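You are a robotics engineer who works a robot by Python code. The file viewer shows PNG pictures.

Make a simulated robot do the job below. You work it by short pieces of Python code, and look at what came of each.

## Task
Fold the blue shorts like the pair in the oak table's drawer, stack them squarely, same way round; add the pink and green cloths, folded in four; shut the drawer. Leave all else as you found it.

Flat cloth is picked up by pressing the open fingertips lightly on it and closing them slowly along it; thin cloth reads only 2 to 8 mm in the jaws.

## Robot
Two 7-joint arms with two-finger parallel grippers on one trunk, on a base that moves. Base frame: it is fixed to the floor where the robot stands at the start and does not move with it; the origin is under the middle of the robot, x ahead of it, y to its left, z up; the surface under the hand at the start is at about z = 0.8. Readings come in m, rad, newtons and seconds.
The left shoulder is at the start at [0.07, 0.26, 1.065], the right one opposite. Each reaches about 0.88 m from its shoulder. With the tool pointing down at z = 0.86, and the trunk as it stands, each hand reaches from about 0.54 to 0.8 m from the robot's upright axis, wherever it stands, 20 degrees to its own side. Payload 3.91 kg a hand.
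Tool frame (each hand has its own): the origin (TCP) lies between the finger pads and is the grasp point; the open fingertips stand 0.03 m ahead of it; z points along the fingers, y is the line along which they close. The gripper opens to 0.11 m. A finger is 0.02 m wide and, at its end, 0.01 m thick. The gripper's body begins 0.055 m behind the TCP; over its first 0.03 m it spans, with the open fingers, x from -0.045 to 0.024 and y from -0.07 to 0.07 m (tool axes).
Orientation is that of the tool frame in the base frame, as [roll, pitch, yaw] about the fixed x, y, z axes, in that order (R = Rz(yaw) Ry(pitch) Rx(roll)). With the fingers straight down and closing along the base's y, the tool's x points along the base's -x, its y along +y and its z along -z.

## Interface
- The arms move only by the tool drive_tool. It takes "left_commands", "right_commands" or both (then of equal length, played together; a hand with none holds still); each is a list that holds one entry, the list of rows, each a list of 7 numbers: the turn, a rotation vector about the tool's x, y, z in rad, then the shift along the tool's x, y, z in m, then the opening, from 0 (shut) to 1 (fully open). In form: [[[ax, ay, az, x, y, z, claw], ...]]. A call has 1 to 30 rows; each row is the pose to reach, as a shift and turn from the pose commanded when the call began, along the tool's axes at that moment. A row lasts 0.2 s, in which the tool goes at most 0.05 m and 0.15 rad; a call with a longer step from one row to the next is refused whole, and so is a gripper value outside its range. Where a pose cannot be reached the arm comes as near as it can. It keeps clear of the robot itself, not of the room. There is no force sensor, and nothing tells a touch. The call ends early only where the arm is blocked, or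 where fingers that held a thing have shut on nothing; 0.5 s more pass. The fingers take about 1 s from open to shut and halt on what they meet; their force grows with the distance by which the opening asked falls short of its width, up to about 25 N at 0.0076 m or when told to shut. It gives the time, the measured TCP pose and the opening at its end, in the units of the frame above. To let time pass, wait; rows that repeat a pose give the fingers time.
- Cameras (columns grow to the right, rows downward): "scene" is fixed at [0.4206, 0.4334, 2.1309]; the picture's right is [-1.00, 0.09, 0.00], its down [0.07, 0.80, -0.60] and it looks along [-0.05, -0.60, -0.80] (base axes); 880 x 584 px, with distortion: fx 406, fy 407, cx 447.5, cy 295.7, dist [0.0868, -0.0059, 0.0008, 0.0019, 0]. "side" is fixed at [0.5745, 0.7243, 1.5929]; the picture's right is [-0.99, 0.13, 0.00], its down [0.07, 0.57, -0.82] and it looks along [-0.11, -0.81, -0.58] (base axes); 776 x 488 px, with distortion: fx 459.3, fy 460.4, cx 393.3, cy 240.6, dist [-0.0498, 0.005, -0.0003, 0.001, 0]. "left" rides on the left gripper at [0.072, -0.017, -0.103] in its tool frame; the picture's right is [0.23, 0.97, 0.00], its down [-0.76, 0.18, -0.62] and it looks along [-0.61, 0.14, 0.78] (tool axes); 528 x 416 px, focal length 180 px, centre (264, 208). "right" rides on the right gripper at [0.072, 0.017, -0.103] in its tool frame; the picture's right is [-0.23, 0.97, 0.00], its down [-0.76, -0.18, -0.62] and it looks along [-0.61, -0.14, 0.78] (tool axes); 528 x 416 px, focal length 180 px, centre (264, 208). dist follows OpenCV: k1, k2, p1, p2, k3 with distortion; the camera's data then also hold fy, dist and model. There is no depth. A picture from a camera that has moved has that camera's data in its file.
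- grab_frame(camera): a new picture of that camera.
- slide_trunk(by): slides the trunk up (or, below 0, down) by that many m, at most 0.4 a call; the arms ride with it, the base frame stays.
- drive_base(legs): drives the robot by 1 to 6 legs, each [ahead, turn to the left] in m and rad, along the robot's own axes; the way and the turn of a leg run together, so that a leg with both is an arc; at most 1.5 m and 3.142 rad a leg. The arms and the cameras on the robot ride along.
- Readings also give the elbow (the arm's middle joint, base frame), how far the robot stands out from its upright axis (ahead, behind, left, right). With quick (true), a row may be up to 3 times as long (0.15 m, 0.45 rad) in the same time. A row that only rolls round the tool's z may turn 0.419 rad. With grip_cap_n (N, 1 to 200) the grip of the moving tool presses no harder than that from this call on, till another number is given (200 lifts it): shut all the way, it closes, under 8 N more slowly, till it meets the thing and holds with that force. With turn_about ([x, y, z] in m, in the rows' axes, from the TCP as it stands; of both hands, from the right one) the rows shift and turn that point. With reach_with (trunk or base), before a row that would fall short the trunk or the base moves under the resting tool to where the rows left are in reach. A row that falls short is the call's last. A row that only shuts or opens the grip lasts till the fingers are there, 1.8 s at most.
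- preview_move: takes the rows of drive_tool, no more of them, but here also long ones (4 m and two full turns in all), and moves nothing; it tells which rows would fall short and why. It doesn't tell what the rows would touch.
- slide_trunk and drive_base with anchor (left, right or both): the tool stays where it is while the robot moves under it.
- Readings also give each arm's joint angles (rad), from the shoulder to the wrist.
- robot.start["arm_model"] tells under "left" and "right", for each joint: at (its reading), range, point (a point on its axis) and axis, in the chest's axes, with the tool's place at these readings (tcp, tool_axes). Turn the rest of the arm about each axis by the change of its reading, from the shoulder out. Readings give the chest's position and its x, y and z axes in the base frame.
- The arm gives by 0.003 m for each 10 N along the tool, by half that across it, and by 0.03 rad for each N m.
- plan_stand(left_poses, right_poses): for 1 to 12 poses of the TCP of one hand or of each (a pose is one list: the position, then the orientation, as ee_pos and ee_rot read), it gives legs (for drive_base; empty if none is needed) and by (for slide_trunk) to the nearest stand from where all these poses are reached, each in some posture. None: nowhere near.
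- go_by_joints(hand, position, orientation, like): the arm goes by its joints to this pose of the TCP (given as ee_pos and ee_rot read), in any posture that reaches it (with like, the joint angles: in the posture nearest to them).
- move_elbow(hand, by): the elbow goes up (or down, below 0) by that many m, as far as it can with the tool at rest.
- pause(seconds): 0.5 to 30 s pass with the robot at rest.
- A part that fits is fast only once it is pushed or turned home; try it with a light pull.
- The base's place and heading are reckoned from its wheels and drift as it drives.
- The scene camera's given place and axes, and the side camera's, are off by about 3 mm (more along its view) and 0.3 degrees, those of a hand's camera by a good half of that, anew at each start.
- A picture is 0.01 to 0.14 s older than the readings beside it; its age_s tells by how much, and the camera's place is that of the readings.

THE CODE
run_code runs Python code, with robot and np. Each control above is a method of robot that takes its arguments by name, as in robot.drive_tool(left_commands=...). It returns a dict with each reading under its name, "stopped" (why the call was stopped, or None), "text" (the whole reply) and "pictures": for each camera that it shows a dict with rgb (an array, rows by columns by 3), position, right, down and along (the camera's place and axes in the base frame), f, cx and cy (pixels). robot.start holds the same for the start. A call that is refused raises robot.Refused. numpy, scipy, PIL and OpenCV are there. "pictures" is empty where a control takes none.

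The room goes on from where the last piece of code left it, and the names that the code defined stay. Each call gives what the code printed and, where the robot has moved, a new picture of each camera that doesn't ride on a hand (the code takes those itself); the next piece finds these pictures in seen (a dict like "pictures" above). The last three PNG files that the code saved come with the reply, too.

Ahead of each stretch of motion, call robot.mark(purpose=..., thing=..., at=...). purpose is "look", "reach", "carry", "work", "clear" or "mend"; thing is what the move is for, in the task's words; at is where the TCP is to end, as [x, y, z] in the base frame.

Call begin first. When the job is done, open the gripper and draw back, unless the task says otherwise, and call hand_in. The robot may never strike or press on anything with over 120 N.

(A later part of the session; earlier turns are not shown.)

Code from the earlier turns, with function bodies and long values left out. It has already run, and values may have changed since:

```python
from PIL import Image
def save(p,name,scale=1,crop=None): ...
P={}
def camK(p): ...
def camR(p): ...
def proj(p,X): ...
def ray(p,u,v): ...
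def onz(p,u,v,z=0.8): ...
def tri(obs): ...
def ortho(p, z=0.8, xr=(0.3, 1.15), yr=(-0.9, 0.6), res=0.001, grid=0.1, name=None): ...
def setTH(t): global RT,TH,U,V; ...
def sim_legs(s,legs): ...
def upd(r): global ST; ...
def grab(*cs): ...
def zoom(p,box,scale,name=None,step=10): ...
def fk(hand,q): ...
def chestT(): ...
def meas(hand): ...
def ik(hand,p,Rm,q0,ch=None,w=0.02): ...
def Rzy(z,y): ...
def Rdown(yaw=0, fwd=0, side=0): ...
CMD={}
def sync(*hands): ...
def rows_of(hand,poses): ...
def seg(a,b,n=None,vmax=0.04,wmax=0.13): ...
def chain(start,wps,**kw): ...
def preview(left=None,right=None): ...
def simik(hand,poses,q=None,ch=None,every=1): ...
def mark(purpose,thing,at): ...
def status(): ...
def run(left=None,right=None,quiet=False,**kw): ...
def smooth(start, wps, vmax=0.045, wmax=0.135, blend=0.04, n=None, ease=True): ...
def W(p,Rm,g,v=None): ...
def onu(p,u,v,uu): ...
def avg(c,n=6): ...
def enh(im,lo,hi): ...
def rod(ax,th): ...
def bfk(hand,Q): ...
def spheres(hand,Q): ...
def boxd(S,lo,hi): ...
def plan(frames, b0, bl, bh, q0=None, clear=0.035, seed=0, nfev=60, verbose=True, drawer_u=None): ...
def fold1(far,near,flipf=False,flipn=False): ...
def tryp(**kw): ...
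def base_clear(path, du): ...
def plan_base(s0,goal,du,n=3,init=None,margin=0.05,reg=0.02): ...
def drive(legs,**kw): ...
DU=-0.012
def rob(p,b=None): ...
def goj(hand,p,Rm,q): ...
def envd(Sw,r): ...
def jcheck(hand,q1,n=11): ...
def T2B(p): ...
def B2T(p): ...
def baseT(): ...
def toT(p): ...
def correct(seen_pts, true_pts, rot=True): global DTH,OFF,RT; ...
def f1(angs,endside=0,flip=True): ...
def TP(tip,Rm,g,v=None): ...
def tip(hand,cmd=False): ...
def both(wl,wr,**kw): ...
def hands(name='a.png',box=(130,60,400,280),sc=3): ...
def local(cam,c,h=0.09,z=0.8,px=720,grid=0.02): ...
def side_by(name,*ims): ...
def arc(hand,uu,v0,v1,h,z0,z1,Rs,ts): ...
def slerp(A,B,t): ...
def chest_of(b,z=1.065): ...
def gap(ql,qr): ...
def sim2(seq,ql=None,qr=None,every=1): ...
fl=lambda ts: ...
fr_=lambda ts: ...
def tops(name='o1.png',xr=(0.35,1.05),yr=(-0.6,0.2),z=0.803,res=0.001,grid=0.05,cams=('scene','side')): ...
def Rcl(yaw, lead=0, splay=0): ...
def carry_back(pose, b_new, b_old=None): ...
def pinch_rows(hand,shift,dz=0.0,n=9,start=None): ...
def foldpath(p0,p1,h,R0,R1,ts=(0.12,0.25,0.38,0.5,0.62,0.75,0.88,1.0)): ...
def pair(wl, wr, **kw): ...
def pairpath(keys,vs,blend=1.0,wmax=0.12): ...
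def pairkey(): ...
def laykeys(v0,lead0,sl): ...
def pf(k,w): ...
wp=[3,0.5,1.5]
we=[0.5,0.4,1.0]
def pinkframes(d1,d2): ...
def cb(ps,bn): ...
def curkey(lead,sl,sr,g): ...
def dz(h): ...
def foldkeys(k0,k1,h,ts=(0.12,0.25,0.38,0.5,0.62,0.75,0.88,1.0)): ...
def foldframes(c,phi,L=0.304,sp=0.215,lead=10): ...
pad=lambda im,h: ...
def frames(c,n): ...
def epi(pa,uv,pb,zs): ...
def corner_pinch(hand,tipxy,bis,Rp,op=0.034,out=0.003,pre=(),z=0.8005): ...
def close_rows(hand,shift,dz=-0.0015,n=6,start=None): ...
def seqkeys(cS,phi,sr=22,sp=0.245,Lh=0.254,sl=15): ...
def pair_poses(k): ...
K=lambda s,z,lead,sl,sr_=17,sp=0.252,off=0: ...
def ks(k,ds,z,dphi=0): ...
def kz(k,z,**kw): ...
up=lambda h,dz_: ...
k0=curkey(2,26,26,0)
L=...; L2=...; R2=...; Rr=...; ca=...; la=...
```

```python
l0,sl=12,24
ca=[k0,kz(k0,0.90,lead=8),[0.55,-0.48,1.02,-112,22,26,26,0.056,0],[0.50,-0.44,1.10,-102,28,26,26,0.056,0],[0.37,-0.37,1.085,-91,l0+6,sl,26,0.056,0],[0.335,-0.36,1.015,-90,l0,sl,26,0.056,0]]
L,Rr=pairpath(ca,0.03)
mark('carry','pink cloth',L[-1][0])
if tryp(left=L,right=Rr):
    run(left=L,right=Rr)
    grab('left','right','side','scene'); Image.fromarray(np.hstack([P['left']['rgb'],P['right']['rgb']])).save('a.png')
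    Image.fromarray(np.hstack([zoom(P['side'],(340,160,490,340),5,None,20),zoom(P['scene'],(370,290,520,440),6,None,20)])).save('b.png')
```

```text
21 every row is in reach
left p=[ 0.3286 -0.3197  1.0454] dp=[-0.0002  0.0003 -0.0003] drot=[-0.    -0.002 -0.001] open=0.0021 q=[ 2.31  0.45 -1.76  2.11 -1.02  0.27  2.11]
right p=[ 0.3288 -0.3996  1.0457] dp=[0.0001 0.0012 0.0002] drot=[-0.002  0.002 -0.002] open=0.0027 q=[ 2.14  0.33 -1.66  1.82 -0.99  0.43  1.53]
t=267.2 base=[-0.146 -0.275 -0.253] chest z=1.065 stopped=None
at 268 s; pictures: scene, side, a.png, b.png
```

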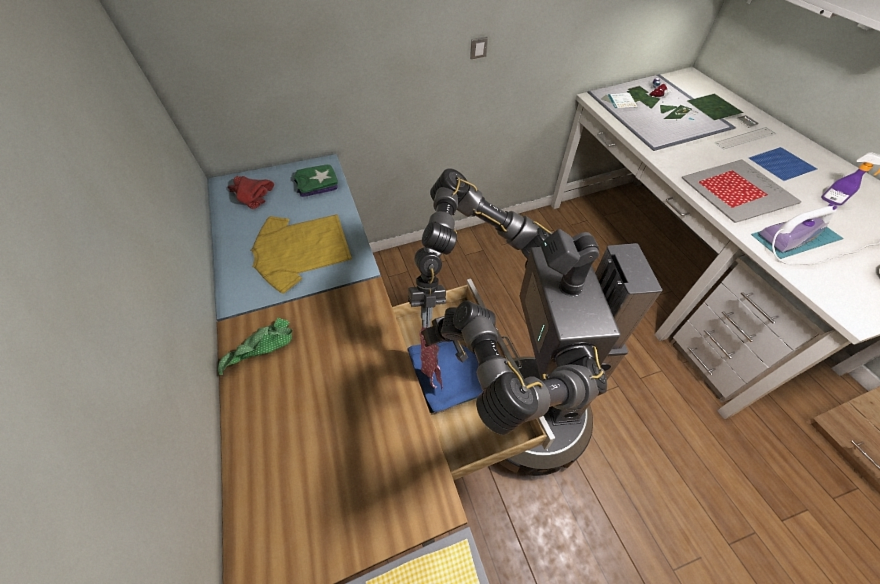

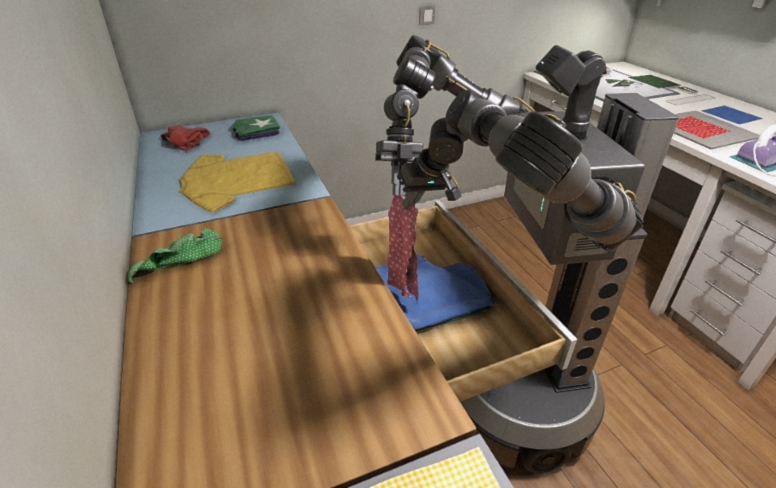

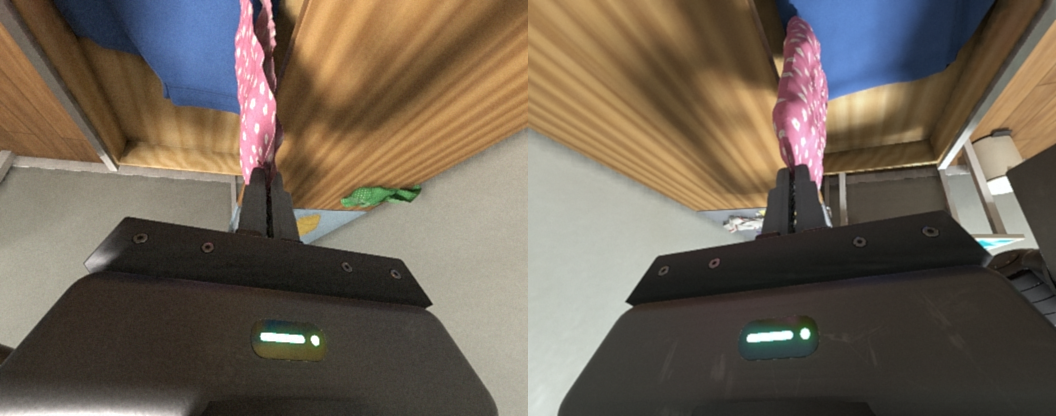

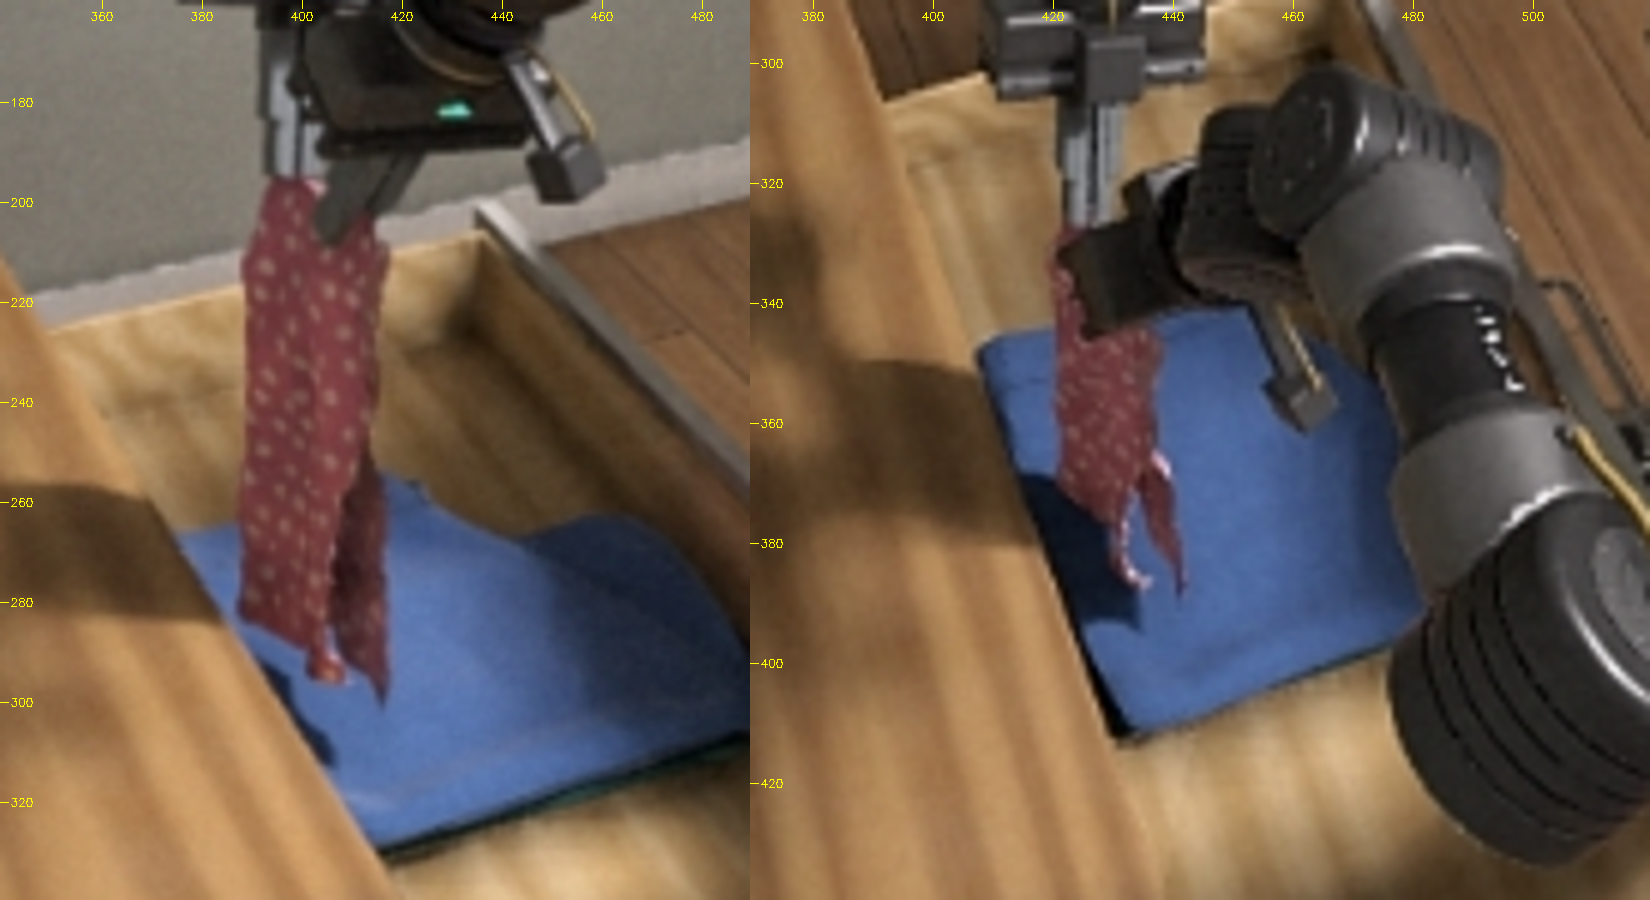

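```python
PS,PC=toT(P['side']),toT(P['scene'])
pts={'lowerply':((416.5,301),(441.5,389.5)),'topply':((408.5,296),(436.3,386.5)),'nose':((387.5,282.5),(420.7,372))}
for k,(a,b) in pts.items(): X=tri([(PS,*a),(PC,*b)]); print(k,np.round(X[0],3),X[1])
print(tip('left'),tip('right'))
print(tri([(PS,415,330),(PC,431.5,412)]))
tops('o1.png',xr=(0.0,0.45),yr=(-0.62,-0.12),z=0.705,res=0.0007)
```

```text
lowerply [ 0.327 -0.279  0.739] [array([0.9, 0.2]), array([-0.7, -0.2])]
topply [ 0.344 -0.292  0.753] [array([1.5, 0.3]), array([-1.1, -0.3])]
nose [ 0.378 -0.363  0.756] [array([0.8, 0.1]), array([-0.6, -0.1])]
[ 0.3348 -0.3317  1.0186] [ 0.335  -0.3868  1.0193]
(array([ 0.3752, -0.2152,  0.7127]), [array([-4., -1.]), array([2.9, 0.9])])
at 268 s; pictures: o1.png
```

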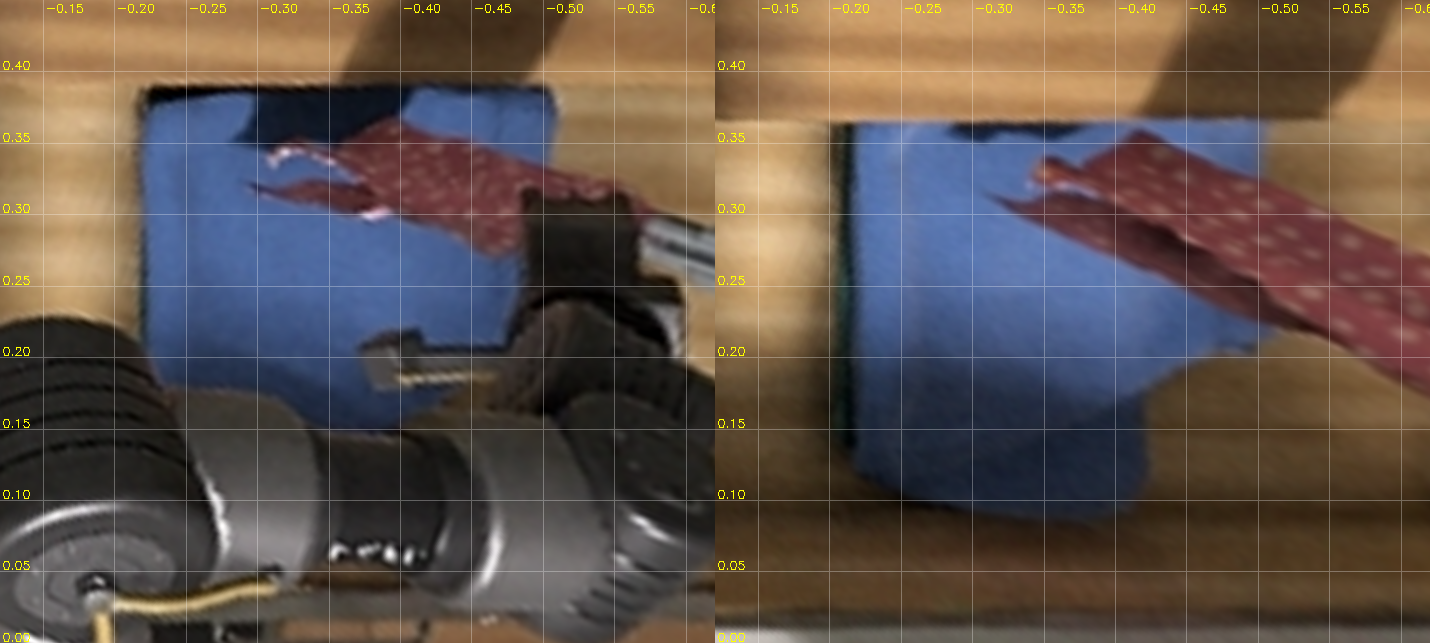

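```python
KK=lambda u,z,lead,v=-0.357:[u,v,z,-90,lead,24,26,0.056,0]
la=[ca[-1],KK(0.333,0.985,12),KK(0.272,0.937,0),KK(0.195,0.856,-10),KK(0.135,0.792,-15)]
L,Rr=pairpath(la,0.024,blend=0.8)
mark('carry','pink cloth',L[-1][0])
if tryp(left=L,right=Rr):
    run(left=L,right=Rr)
    grab('left','right'); Image.fromarray(np.hstack([P['left']['rgb'],P['right']['rgb']])).save('a.png')
    tops('o1.png',xr=(0.0,0.45),yr=(-0.62,-0.12),z=0.708,res=0.0007)
    side_by('b.png',*[local(c,(0.23,-0.35),h=0.16,z=0.708,grid=0.02,px=800) for c in ('left','right')])
```

```text
15 every row is in reach
left p=[ 0.143 -0.317  0.822] dp=[ 0.0002  0.0002 -0.0003] drot=[ 0.002 -0.001  0.001] open=0.0023 q=[ 1.78  0.31 -1.88  2.47 -0.78 -0.17  2.26]
right p=[ 0.1425 -0.3973  0.8221] dp=[-0.0002  0.0004 -0.0001] drot=[ 0.002 -0.    -0.004] open=0.0027 q=[ 1.71  0.37 -1.8   2.28 -0.88  0.21  1.62]
t=271.9 base=[-0.146 -0.275 -0.253] chest z=1.066 stopped=None
at 272 s; pictures: scene, side, a.png, o1.png, b.png
```

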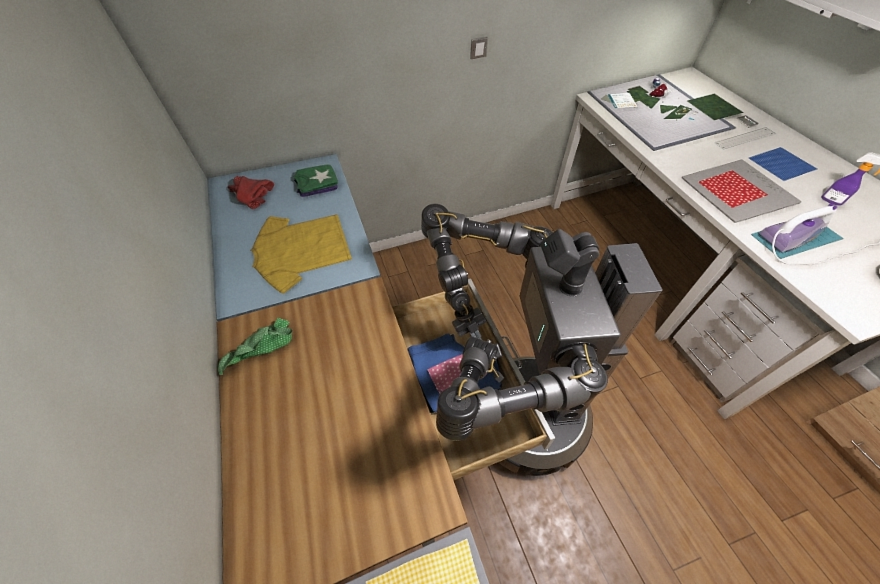

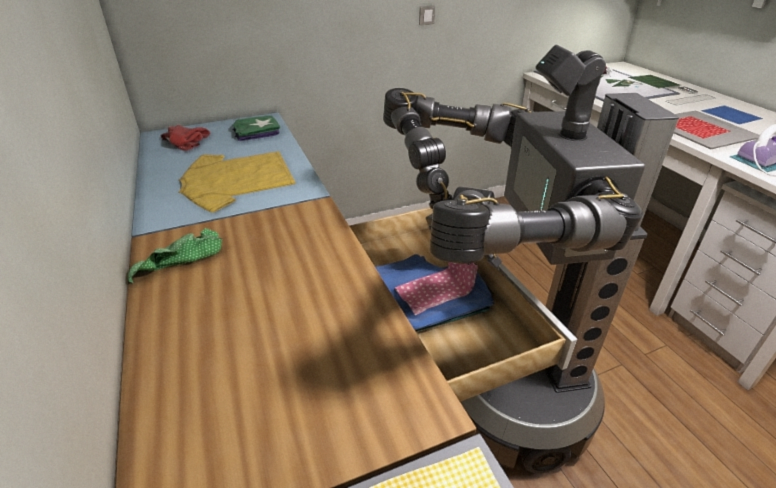

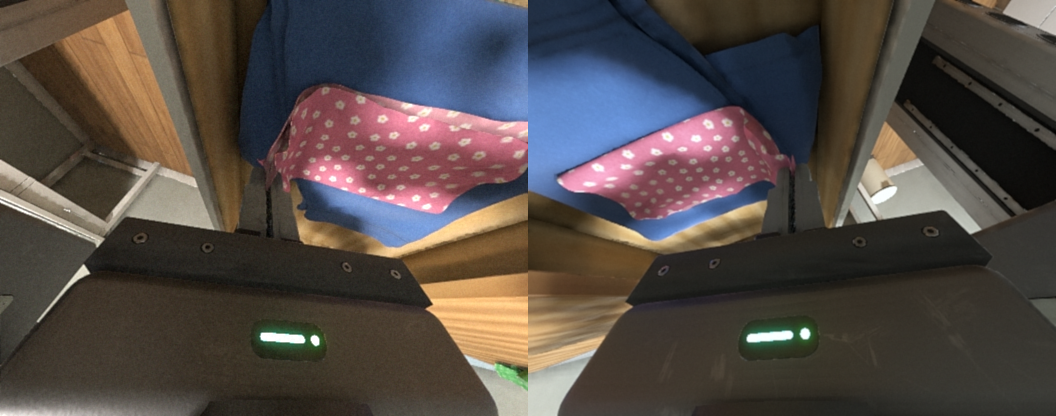

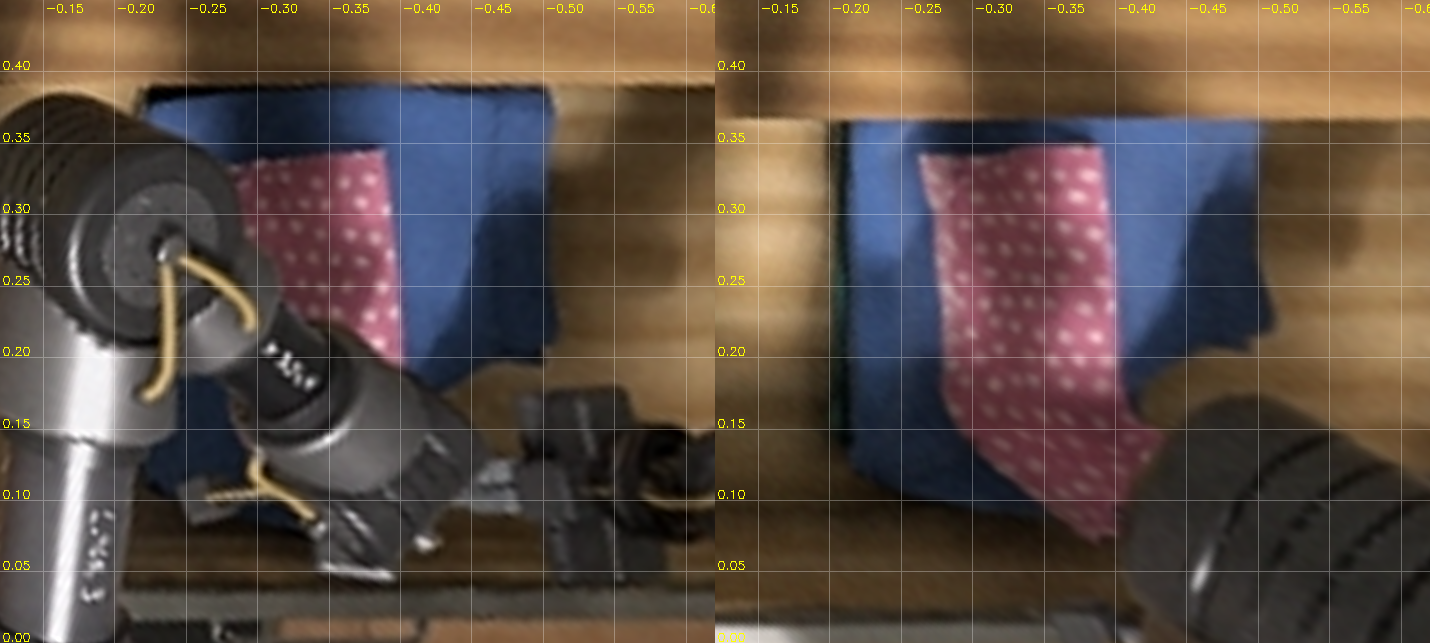

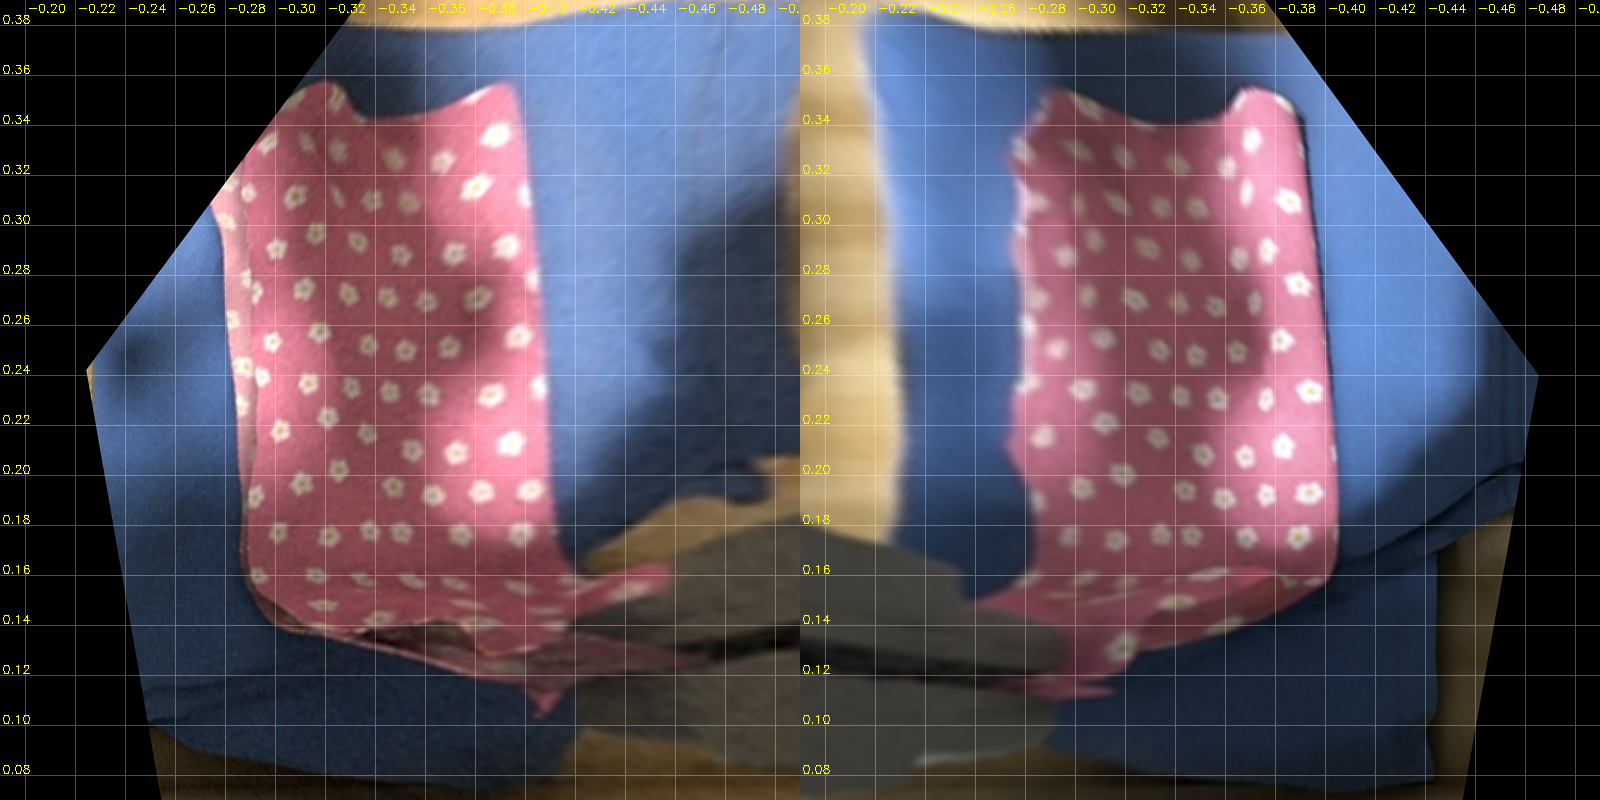

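```python
KF=lambda u,v,z,lead,ph:[u,v,z,ph,lead,24,26,0.056,0]
fo=[la[-1],KF(0.19,-0.355,0.813,-12,-89),KF(0.25,-0.35,0.793,-6,-87.5),KF(0.289,-0.346,0.757,-2,-86.5),KF(0.303,-0.345,0.729,0,-86)]
L,Rr=pairpath(fo,0.022,blend=0.8)
mark('work','pink cloth',L[-1][0])
if tryp(left=L,right=Rr):
    run(left=L,right=Rr)
    grab('left','right'); hands('a.png',(110,60,420,250),3)
    tops('o1.png',xr=(0.1,0.42),yr=(-0.5,-0.18),z=0.712,res=0.0005)
    side_by('b.png',*[local(c,(0.27,-0.34),h=0.11,z=0.712,grid=0.02,px=770) for c in ('left','right')])
```

```text
11 every row is in reach
left p=[ 0.3008 -0.3042  0.7597] dp=[ 0.0006  0.0007 -0.0006] drot=[-0.    -0.    -0.001] open=0.0023 q=[ 1.68  0.46 -1.99  2.15 -0.8  -0.27  1.89]
right p=[ 0.3062 -0.3855  0.76  ] dp=[ 0.0003  0.0006 -0.0001] drot=[0.003 0.003 0.003] open=0.0027 q=[ 1.63  0.24 -1.92  1.75 -0.81  0.17  1.22]
t=274.5 base=[-0.146 -0.275 -0.253] chest z=1.065 stopped=None
at 275 s; pictures: scene, side, a.png, o1.png, b.png
```

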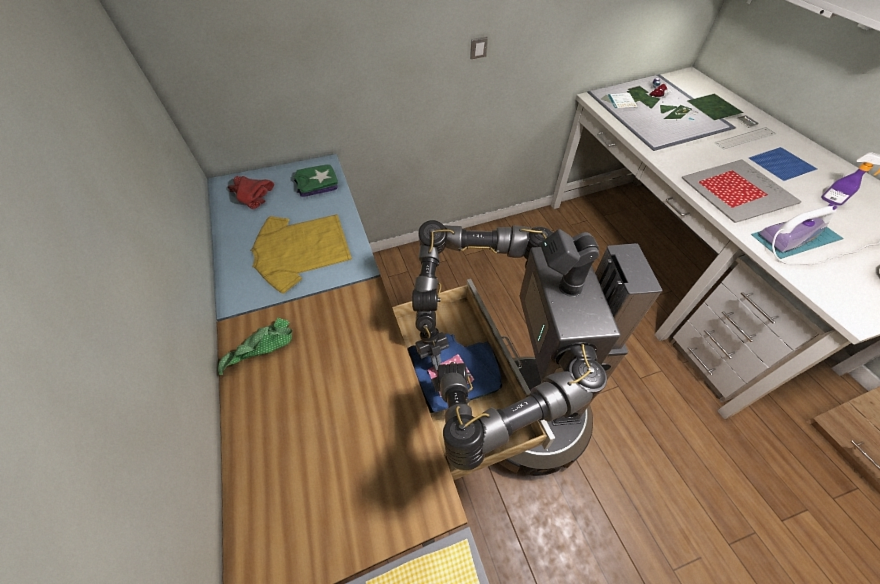

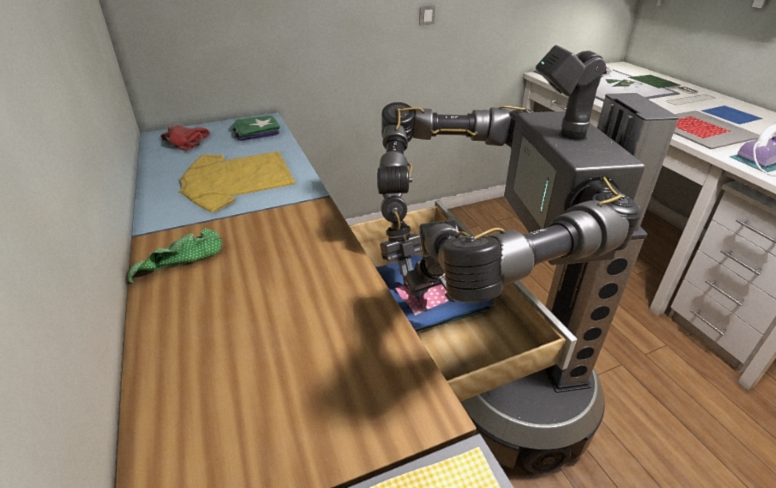

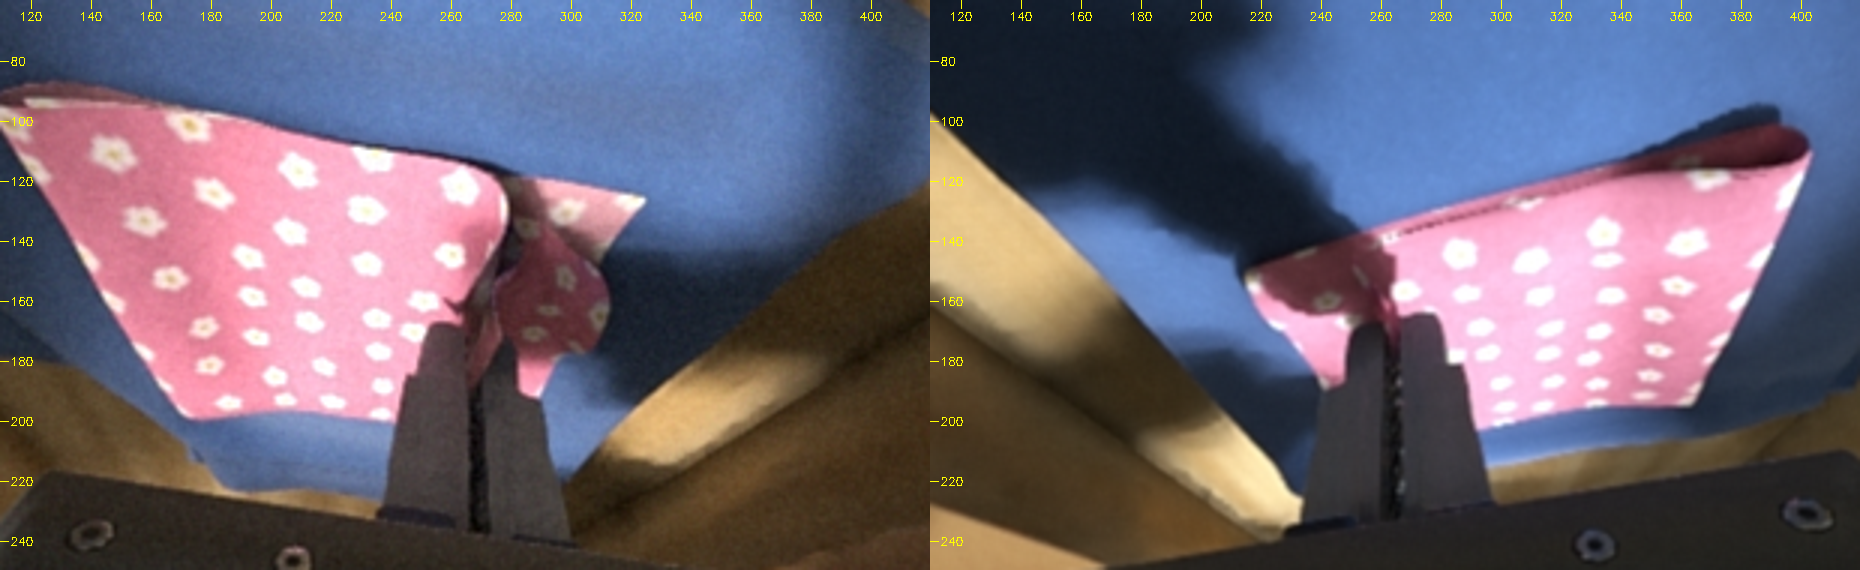

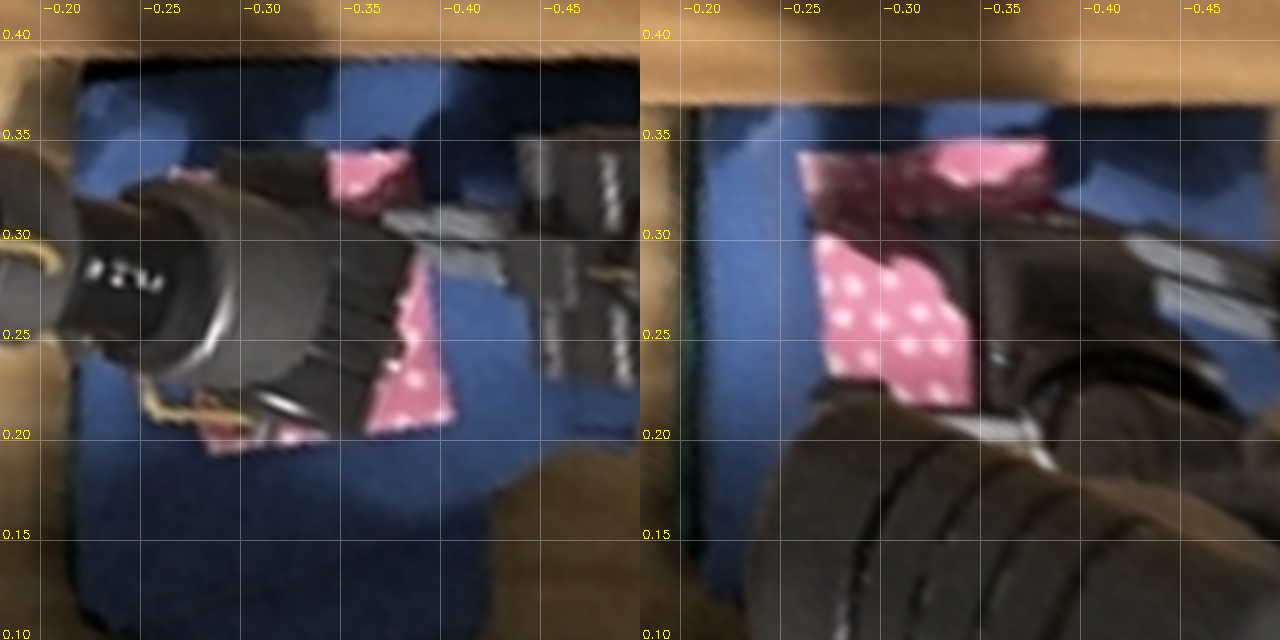

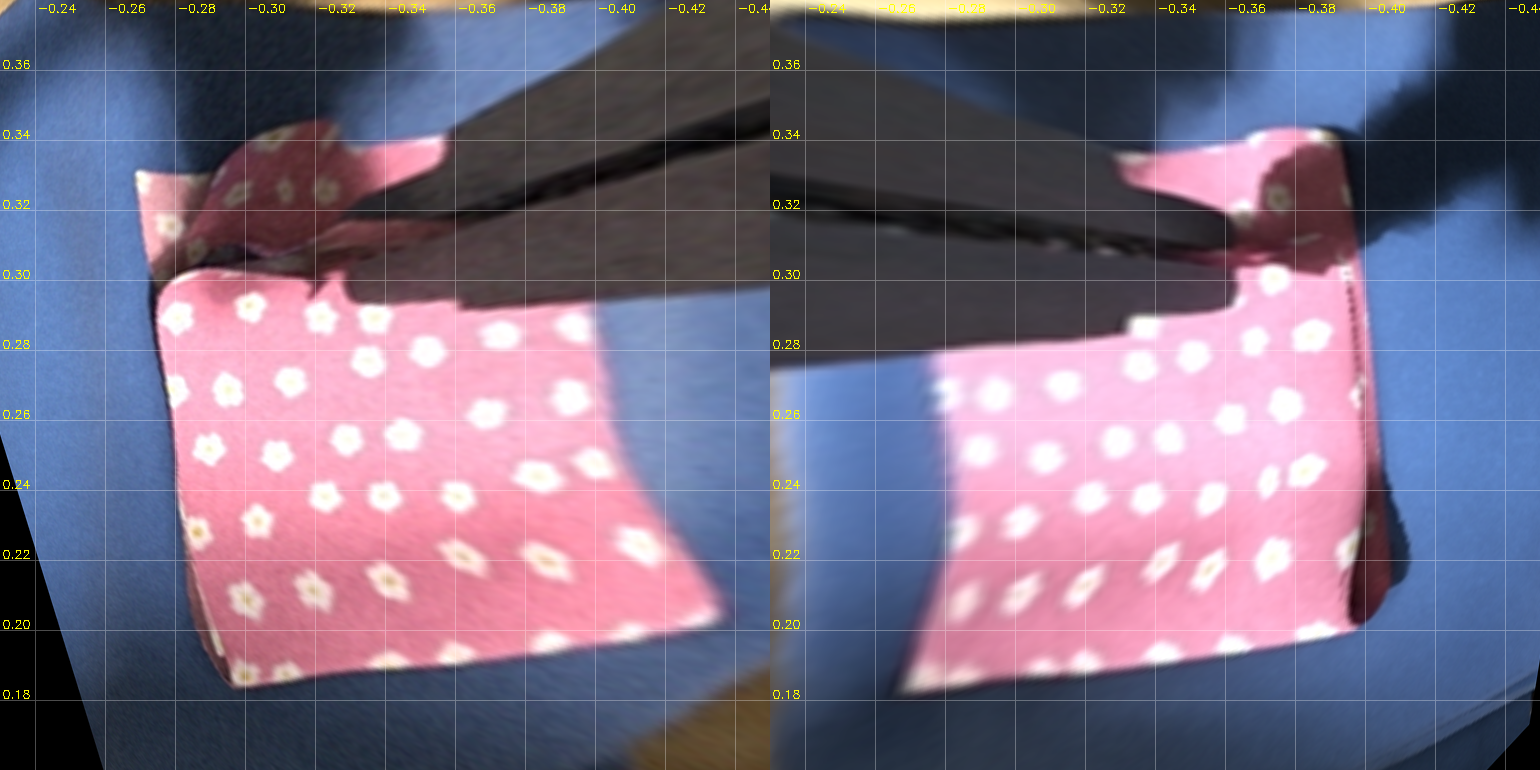

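```python
def gframes(c,phi,end):
    c=np.array(c); nn=np.array([np.cos(np.radians(phi+90)),np.sin(np.radians(phi+90))]); dp=np.array([nn[1],-nn[0]]); q=0.07
    fr=[{'right':(np.array([0.80,-0.715,0.803]),Rdown(20,15,0),[3,0.3,0.3])},
        pf([*(c+0.09*nn),1.11,phi,32,30,30,0.25,0],we),pf([*(c-0.12*nn),0.87,phi,16,20,20,0.25,0],we),pf([*(c+0.05*nn),0.812,phi,10,20,20,0.25,0],wp)]
    if end=='left': fr.append(pf([*(c-0.125*dp),0.802,phi-90,0,22,22,0.075,0],wp))
    else: fr.append(pf([*(c+0.125*dp),0.802,phi+90,0,22,22,0.075,0],wp))
    return fr
q0={'left':np.array([2.0,0.1,-2.0,1.5,-1.2,0.3,1.5]),'right':np.array([2.0,0.2,-2.1,1.5,-1.2,0.4,1.5])}
for c,phi,end in (((0.61,-0.50),-40,'left'),((0.61,-0.50),-140,'right')):
    print(c,phi,end)
    s,inf,Q=plan(gframes(c,phi,end),[0.0,-0.55,0,1.065],[-0.2,-0.8,-0.5,1.064],[0.03,-0.2,0.5,1.066],q0=q0,drawer_u=0.025)
```

```text
(0.61, -0.5) -40 left
cost 0.061 base [ 0.027 -0.582  0.326  1.066] arm gap [0.322 0.217 0.217 0.208 0.044]
  left 1 err 0.000 z [ 0.68  0.14 -0.72] y [0.33 0.82 0.47] q [ 2.54  0.14 -2.    1.79 -1.05  0.12  2.38]
  left 2 err 0.000 z [ 0.37 -0.01 -0.93] y [0.57 0.79 0.22] q [ 2.26 -0.21 -1.93  2.09 -0.94 -0.    2.88]
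  left 3 err 0.000 z [ 0.34 -0.06 -0.94] y [0.59 0.79 0.16] q [ 2.05  0.07 -2.22  1.82 -0.75 -0.    2.31]
  left 4 err 0.000 z [-0.21 -0.25 -0.94] y [ 0.77 -0.64  0.  ] q [ 1.99 -0.08 -2.47  1.32 -0.5   0.91  0.62]
  right 0 err 0.000 z [ 0.15  0.05 -0.99] y [-0.42  0.91 -0.02] q [ 1.86  0.48 -2.26  1.06 -1.06  0.4   2.11]
  right 1 err 0.000 z [ 0.1   0.69 -0.72] y [-0.75 -0.42 -0.51] q [ 2.24  0.42 -2.23  1.06 -0.52  0.91  0.9 ]
  right 2 err 0.000 z [-0.14  0.41 -0.9 ] y [-0.69 -0.7  -0.21] q [ 2.23  0.73 -2.47  1.75 -0.64  0.64  0.61]
  right 3 err 0.000 z [-0.09  0.31 -0.95] y [-0.68 -0.71 -0.17] q [ 1.91  0.25 -2.47  1.08 -0.59  0.81  0.64]
  right 4 err 0.000 z [ 0.19  0.22 -0.96] y [-0.77  0.64 -0.  ] q [ 1.99  0.09 -2.06  2.02 -0.93 -0.09  2.9 ]
(0.61, -0.5) -140 right
cost 0.067 base [ 0.03  -0.506 -0.233  1.064] arm gap [0.237 0.215 0.176 0.205 0.047]
  left 1 err 0.000 z [ 0.08 -0.68 -0.73] y [ 0.74 -0.44  0.5 ] q [ 2.21  0.41 -2.18  0.95 -0.68  1.05  0.66]
  left 2 err 0.000 z [-0.14 -0.42 -0.9 ] y [ 0.69 -0.69  0.22] q [ 2.21  0.77 -2.46  1.66 -0.73  0.74  0.4 ]
  left 3 err 0.000 z [-0.07 -0.29 -0.95] y [ 0.68 -0.71  0.17] q [ 1.92  0.28 -2.47  1.09 -0.64  0.83  0.49]
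  left 4 err 0.000 z [ 0.19 -0.24 -0.95] y [ 0.77  0.64 -0.  ] q [ 2.09  0.17 -2.19  2.19 -0.78 -0.15  2.84]
  right 0 err 0.000 z [ 0.49  0.17 -0.86] y [-0.31  0.95  0.01] q [ 1.7  -0.1  -2.28  0.66 -0.62  0.42  2.16]
  right 1 err 0.000 z [ 0.63 -0.15 -0.76] y [-0.35  0.82 -0.45] q [ 2.55  0.02 -1.91  1.72 -1.2   0.21  2.5 ]
  right 2 err 0.000 z [ 0.32  0.01 -0.95] y [-0.59  0.78 -0.19] q [ 2.13 -0.3  -1.74  1.91 -1.19  0.09  2.9 ]
  right 3 err 0.000 z [ 0.33  0.05 -0.94] y [-0.59  0.79 -0.16] q [ 2.04 -0.03 -2.13  1.83 -0.87 -0.02  2.51]
  right 4 err 0.000 z [-0.22  0.26 -0.94] y [-0.77 -0.64  0.  ] q [ 2.03 -0.11 -2.45  1.42 -0.38  0.83  0.86]
at 275 s; pictures: none, as the robot has not moved
```

```python
goalG=np.array([0.109,-0.844,0.481])
kr=lambda du,z,lead,g:[0.303+du,-0.345+0.07*du,z,-86,lead,24,26,0.056,g]
ks_=[kr(0.001,0.724,1,0.0),kr(0.004,0.7215,3,0.07),kr(0.010,0.7215,5,0.14),kr(0.017,0.722,8,0.21),kr(0.024,0.723,10,0.26),kr(0.030,0.726,12,0.28)]
ps=[pair_poses(k) for k in ks_]; l1=[p[0] for p in ps]; r1=[p[1] for p in ps]
u1=pair_poses(kz(kr(0.03,0.76,13,0.3),0.76,sp=0.065)); u2=pair_poses([0.335,-0.36,0.86,-90,10,20,20,0.13,0.3])
hl=carry_back(TP([0.54,-0.50,0.93],Rdown(-55,15,10),0.32),goalG); hr=carry_back(TP([0.79,-0.725,0.92],Rdown(102,5,-3),0.32),goalG)
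wl=[u1[0]+[0.02],u2[0],hl]; wr=[u1[1]+[0.02],u2[1],hr]
a=smooth(l1[-1],wl,blend=0.03); b_=smooth(r1[-1],wr,blend=0.03); n=max(len(a),len(b_))
L=l1+smooth(l1[-1],wl,n=n,blend=0.03); Rr=r1+smooth(r1[-1],wr,n=n,blend=0.03)
print(np.round([np.r_[l[0],r[0]] for l,r in zip(L,Rr)],3))
mark('clear','pink cloth',Rr[-1][0])
if tryp(left=L,right=Rr):
    run(left=L,right=Rr)
    grab('left','right'); Image.fromarray(np.hstack([P['left']['rgb'],P['right']['rgb']])).save('a.png')
    tops('o1.png',xr=(0.05,0.42),yr=(-0.55,-0.18),z=0.712,res=0.0005)
    side_by('b.png',*[local(c,(0.27,-0.34),h=0.11,z=0.714,grid=0.02,px=770) for c in ('left','right')])
```

```text
[[ 0.301 -0.305  0.755  0.306 -0.386  0.755]
 [ 0.303 -0.305  0.753  0.308 -0.386  0.753]
 [ 0.308 -0.304  0.753  0.313 -0.385  0.753]
 [ 0.313 -0.304  0.753  0.319 -0.385  0.753]
 [ 0.319 -0.304  0.754  0.325 -0.385  0.754]
 [ 0.324 -0.303  0.757  0.33  -0.384  0.757]
 [ 0.324 -0.303  0.759  0.33  -0.385  0.763]
 [ 0.324 -0.302  0.771  0.329 -0.388  0.783]
 [ 0.323 -0.3    0.784  0.33  -0.399  0.814]
 [ 0.324 -0.297  0.806  0.33  -0.418  0.854]
 [ 0.326 -0.293  0.836  0.333 -0.439  0.89 ]
 [ 0.328 -0.288  0.866  0.351 -0.477  0.903]
 [ 0.335 -0.286  0.893  0.371 -0.515  0.914]
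 [ 0.355 -0.29   0.915  0.39  -0.554  0.924]
 [ 0.377 -0.295  0.936  0.41  -0.592  0.935]
 [ 0.396 -0.299  0.955  0.43  -0.63   0.946]
 [ 0.4   -0.3    0.959  0.437 -0.644  0.95 ]]
17 every row is in reach
left p=[ 0.4006 -0.2991  0.9581] dp=[ 0.0005  0.0005 -0.0004] drot=[-0.001 -0.002 -0.001] open=0.0355 q=[ 2.13  0.43 -1.92  1.9  -1.04  0.26  1.69]
right p=[ 0.4369 -0.6432  0.9504] dp=[0.0002 0.0006 0.0006] drot=[ 0.003  0.002 -0.   ] open=0.0353 q=[ 2.05  0.25 -2.14  1.12 -1.26  0.6   1.13]
t=278.6 base=[-0.146 -0.275 -0.253] chest z=1.065 stopped=None
at 279 s; pictures: scene, side, a.png, o1.png, b.png
```

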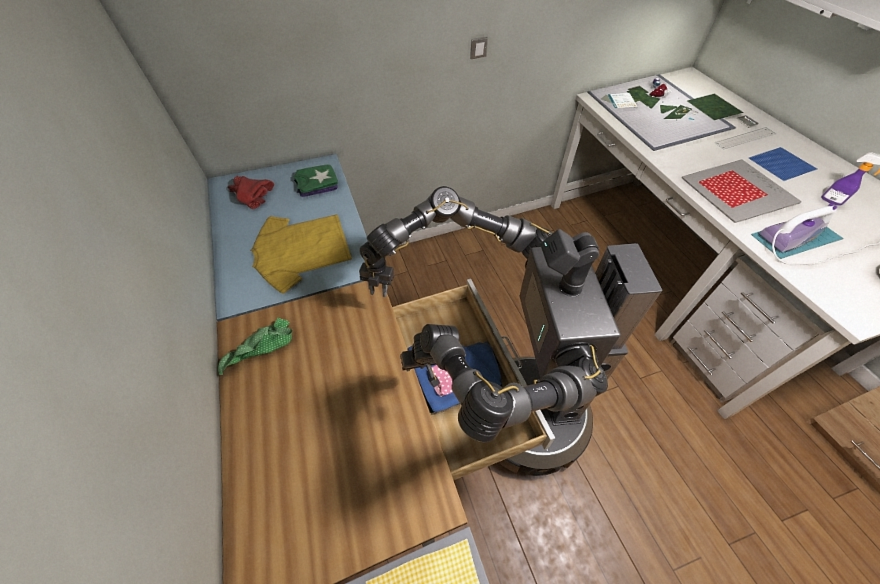

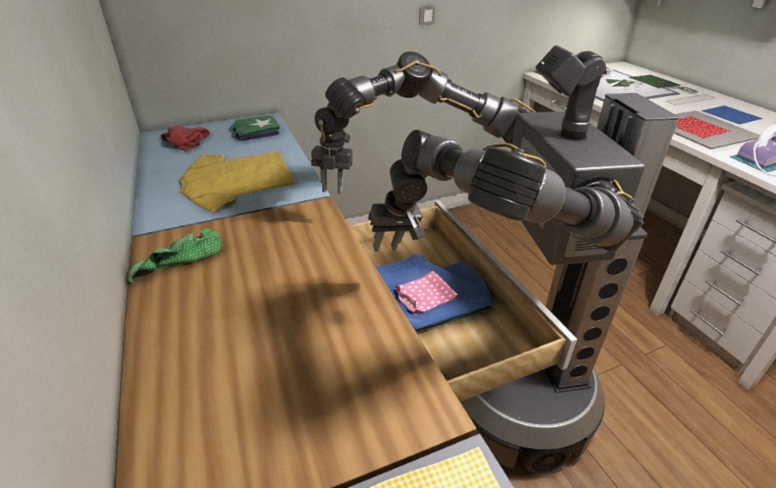

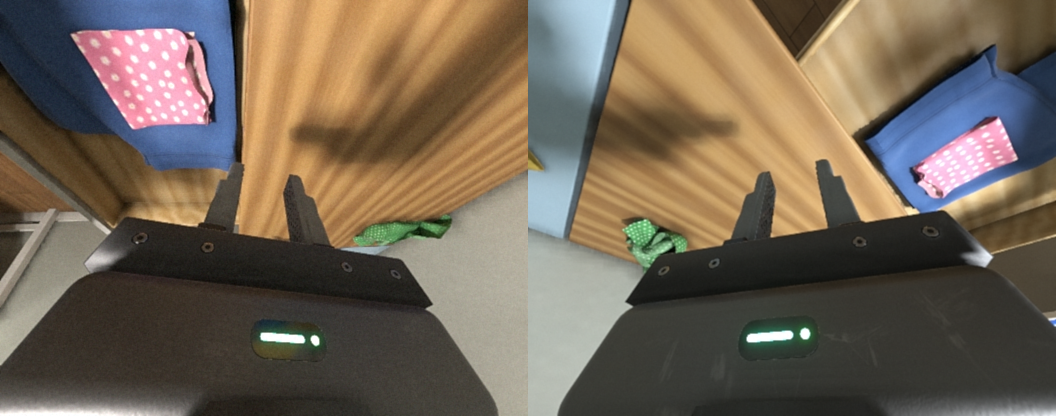

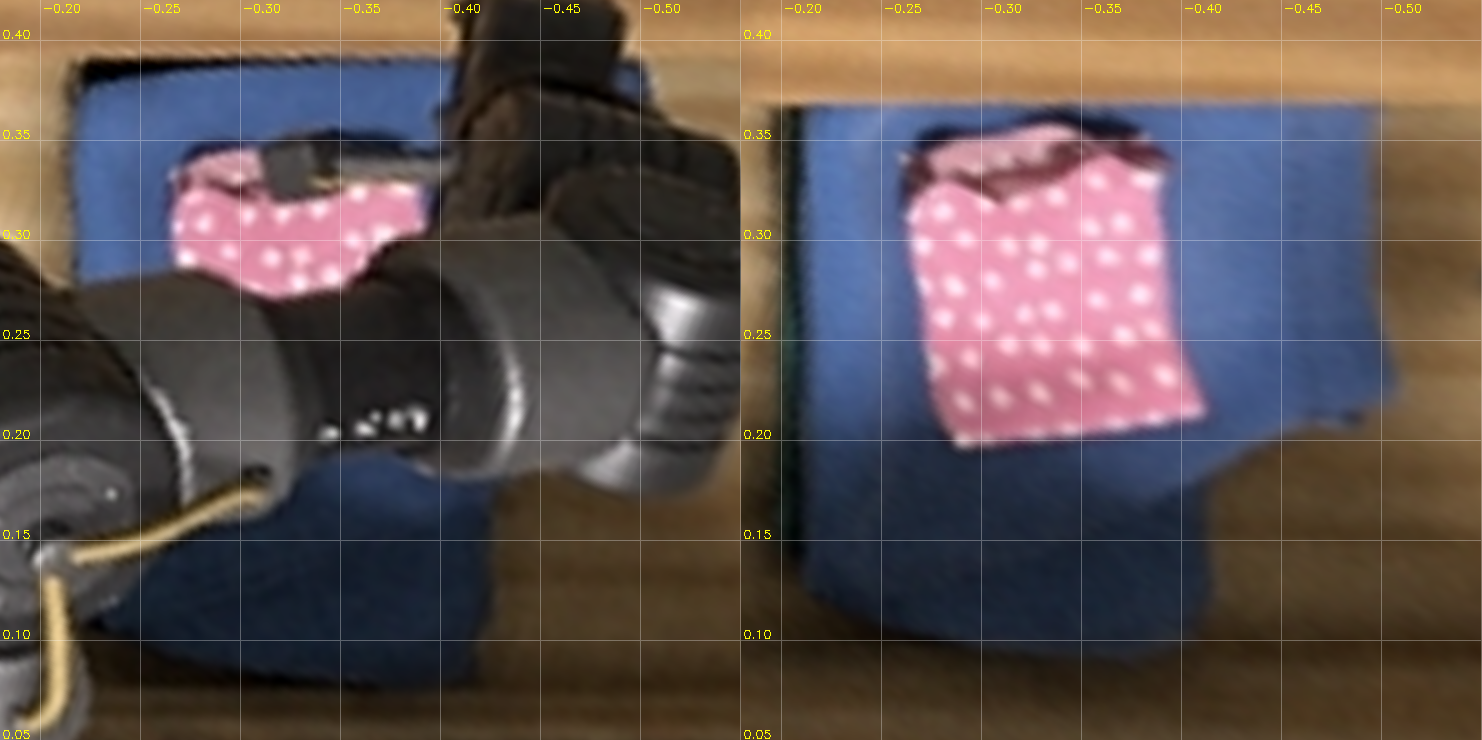

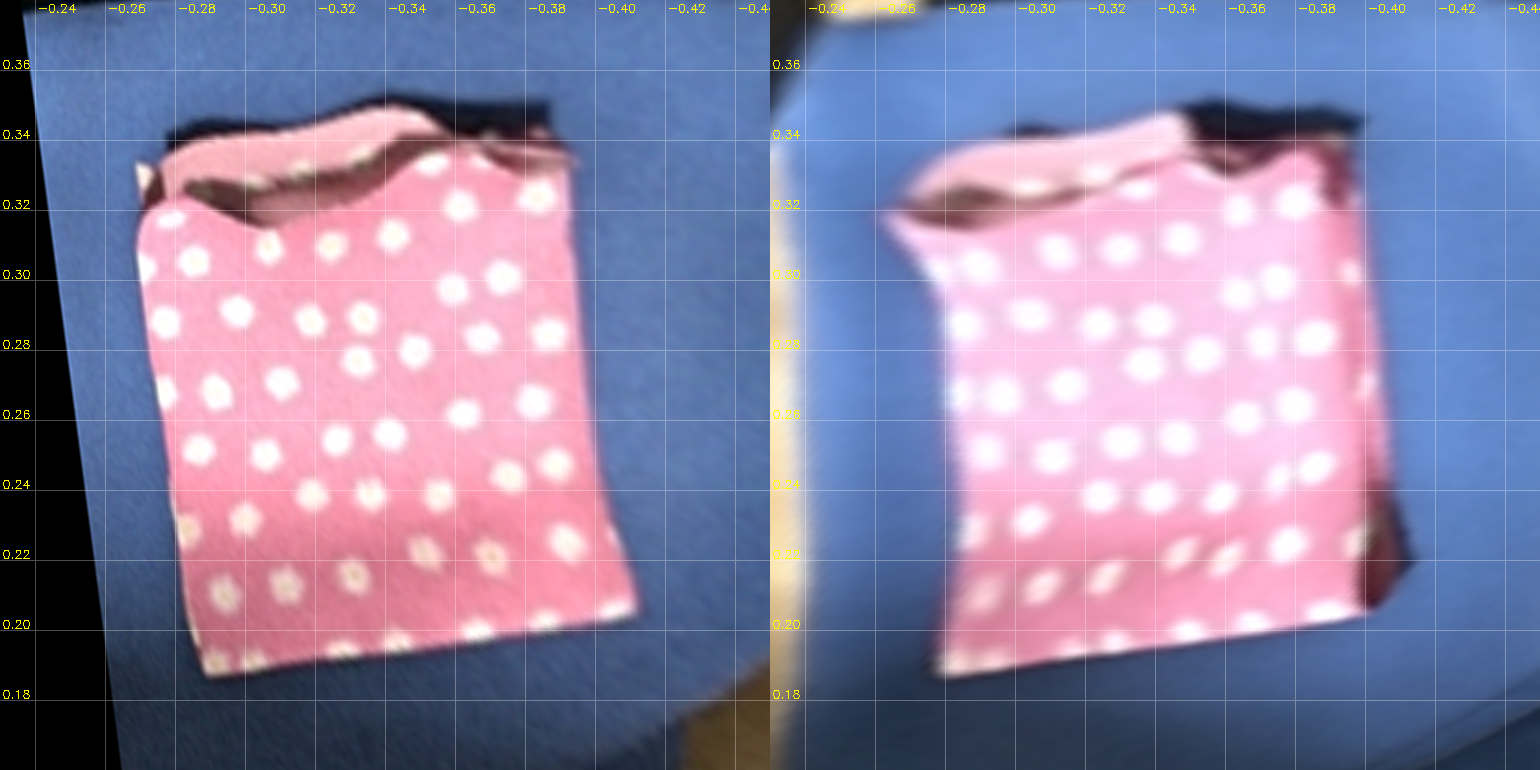

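```python
legs,path=plan_base(baseT(),goalG,DU,init=[[-0.217,-1.1],[0.612,0.035],[0.328,1.8]],margin=0.06)
mark('reach','green cloth',[0.79,-0.725,0.95])
r=drive(legs); sync()
for c in ('left','right','scene','side'): P[c]=avg(c,3)
Image.fromarray(np.hstack([P['left']['rgb'],P['right']['rgb']])).save('a.png')
side_by('b.png',*[local(c,(0.86,-0.70),h=0.14,z=0.803,grid=0.02,px=630) for c in ('left','right','scene')])
```

```text
legs [[-0.213, -1.11], [0.614, 0.032], [0.326, 1.811]] end [ 0.109 -0.844  0.481] clear col 0.060 legs 0.096 max heading 0.48
left p=[ 0.5296 -0.4921  0.9579] dp=[-0.0057  0.0044 -0.0006] drot=[-0.001 -0.003  0.006] open=0.0355 q=[ 2.13  0.43 -1.91  1.9  -1.05  0.26  1.69]
right p=[ 0.7886 -0.7215  0.9502] dp=[-0.0042  0.0063  0.0004] drot=[0.001 0.002 0.007] open=0.0353 q=[ 2.04  0.25 -2.13  1.12 -1.26  0.59  1.13]
t=289.6 base=[ 0.113 -0.844  0.48 ] chest z=1.065 stopped=None
at 290 s; pictures: scene, side, a.png, b.png
```

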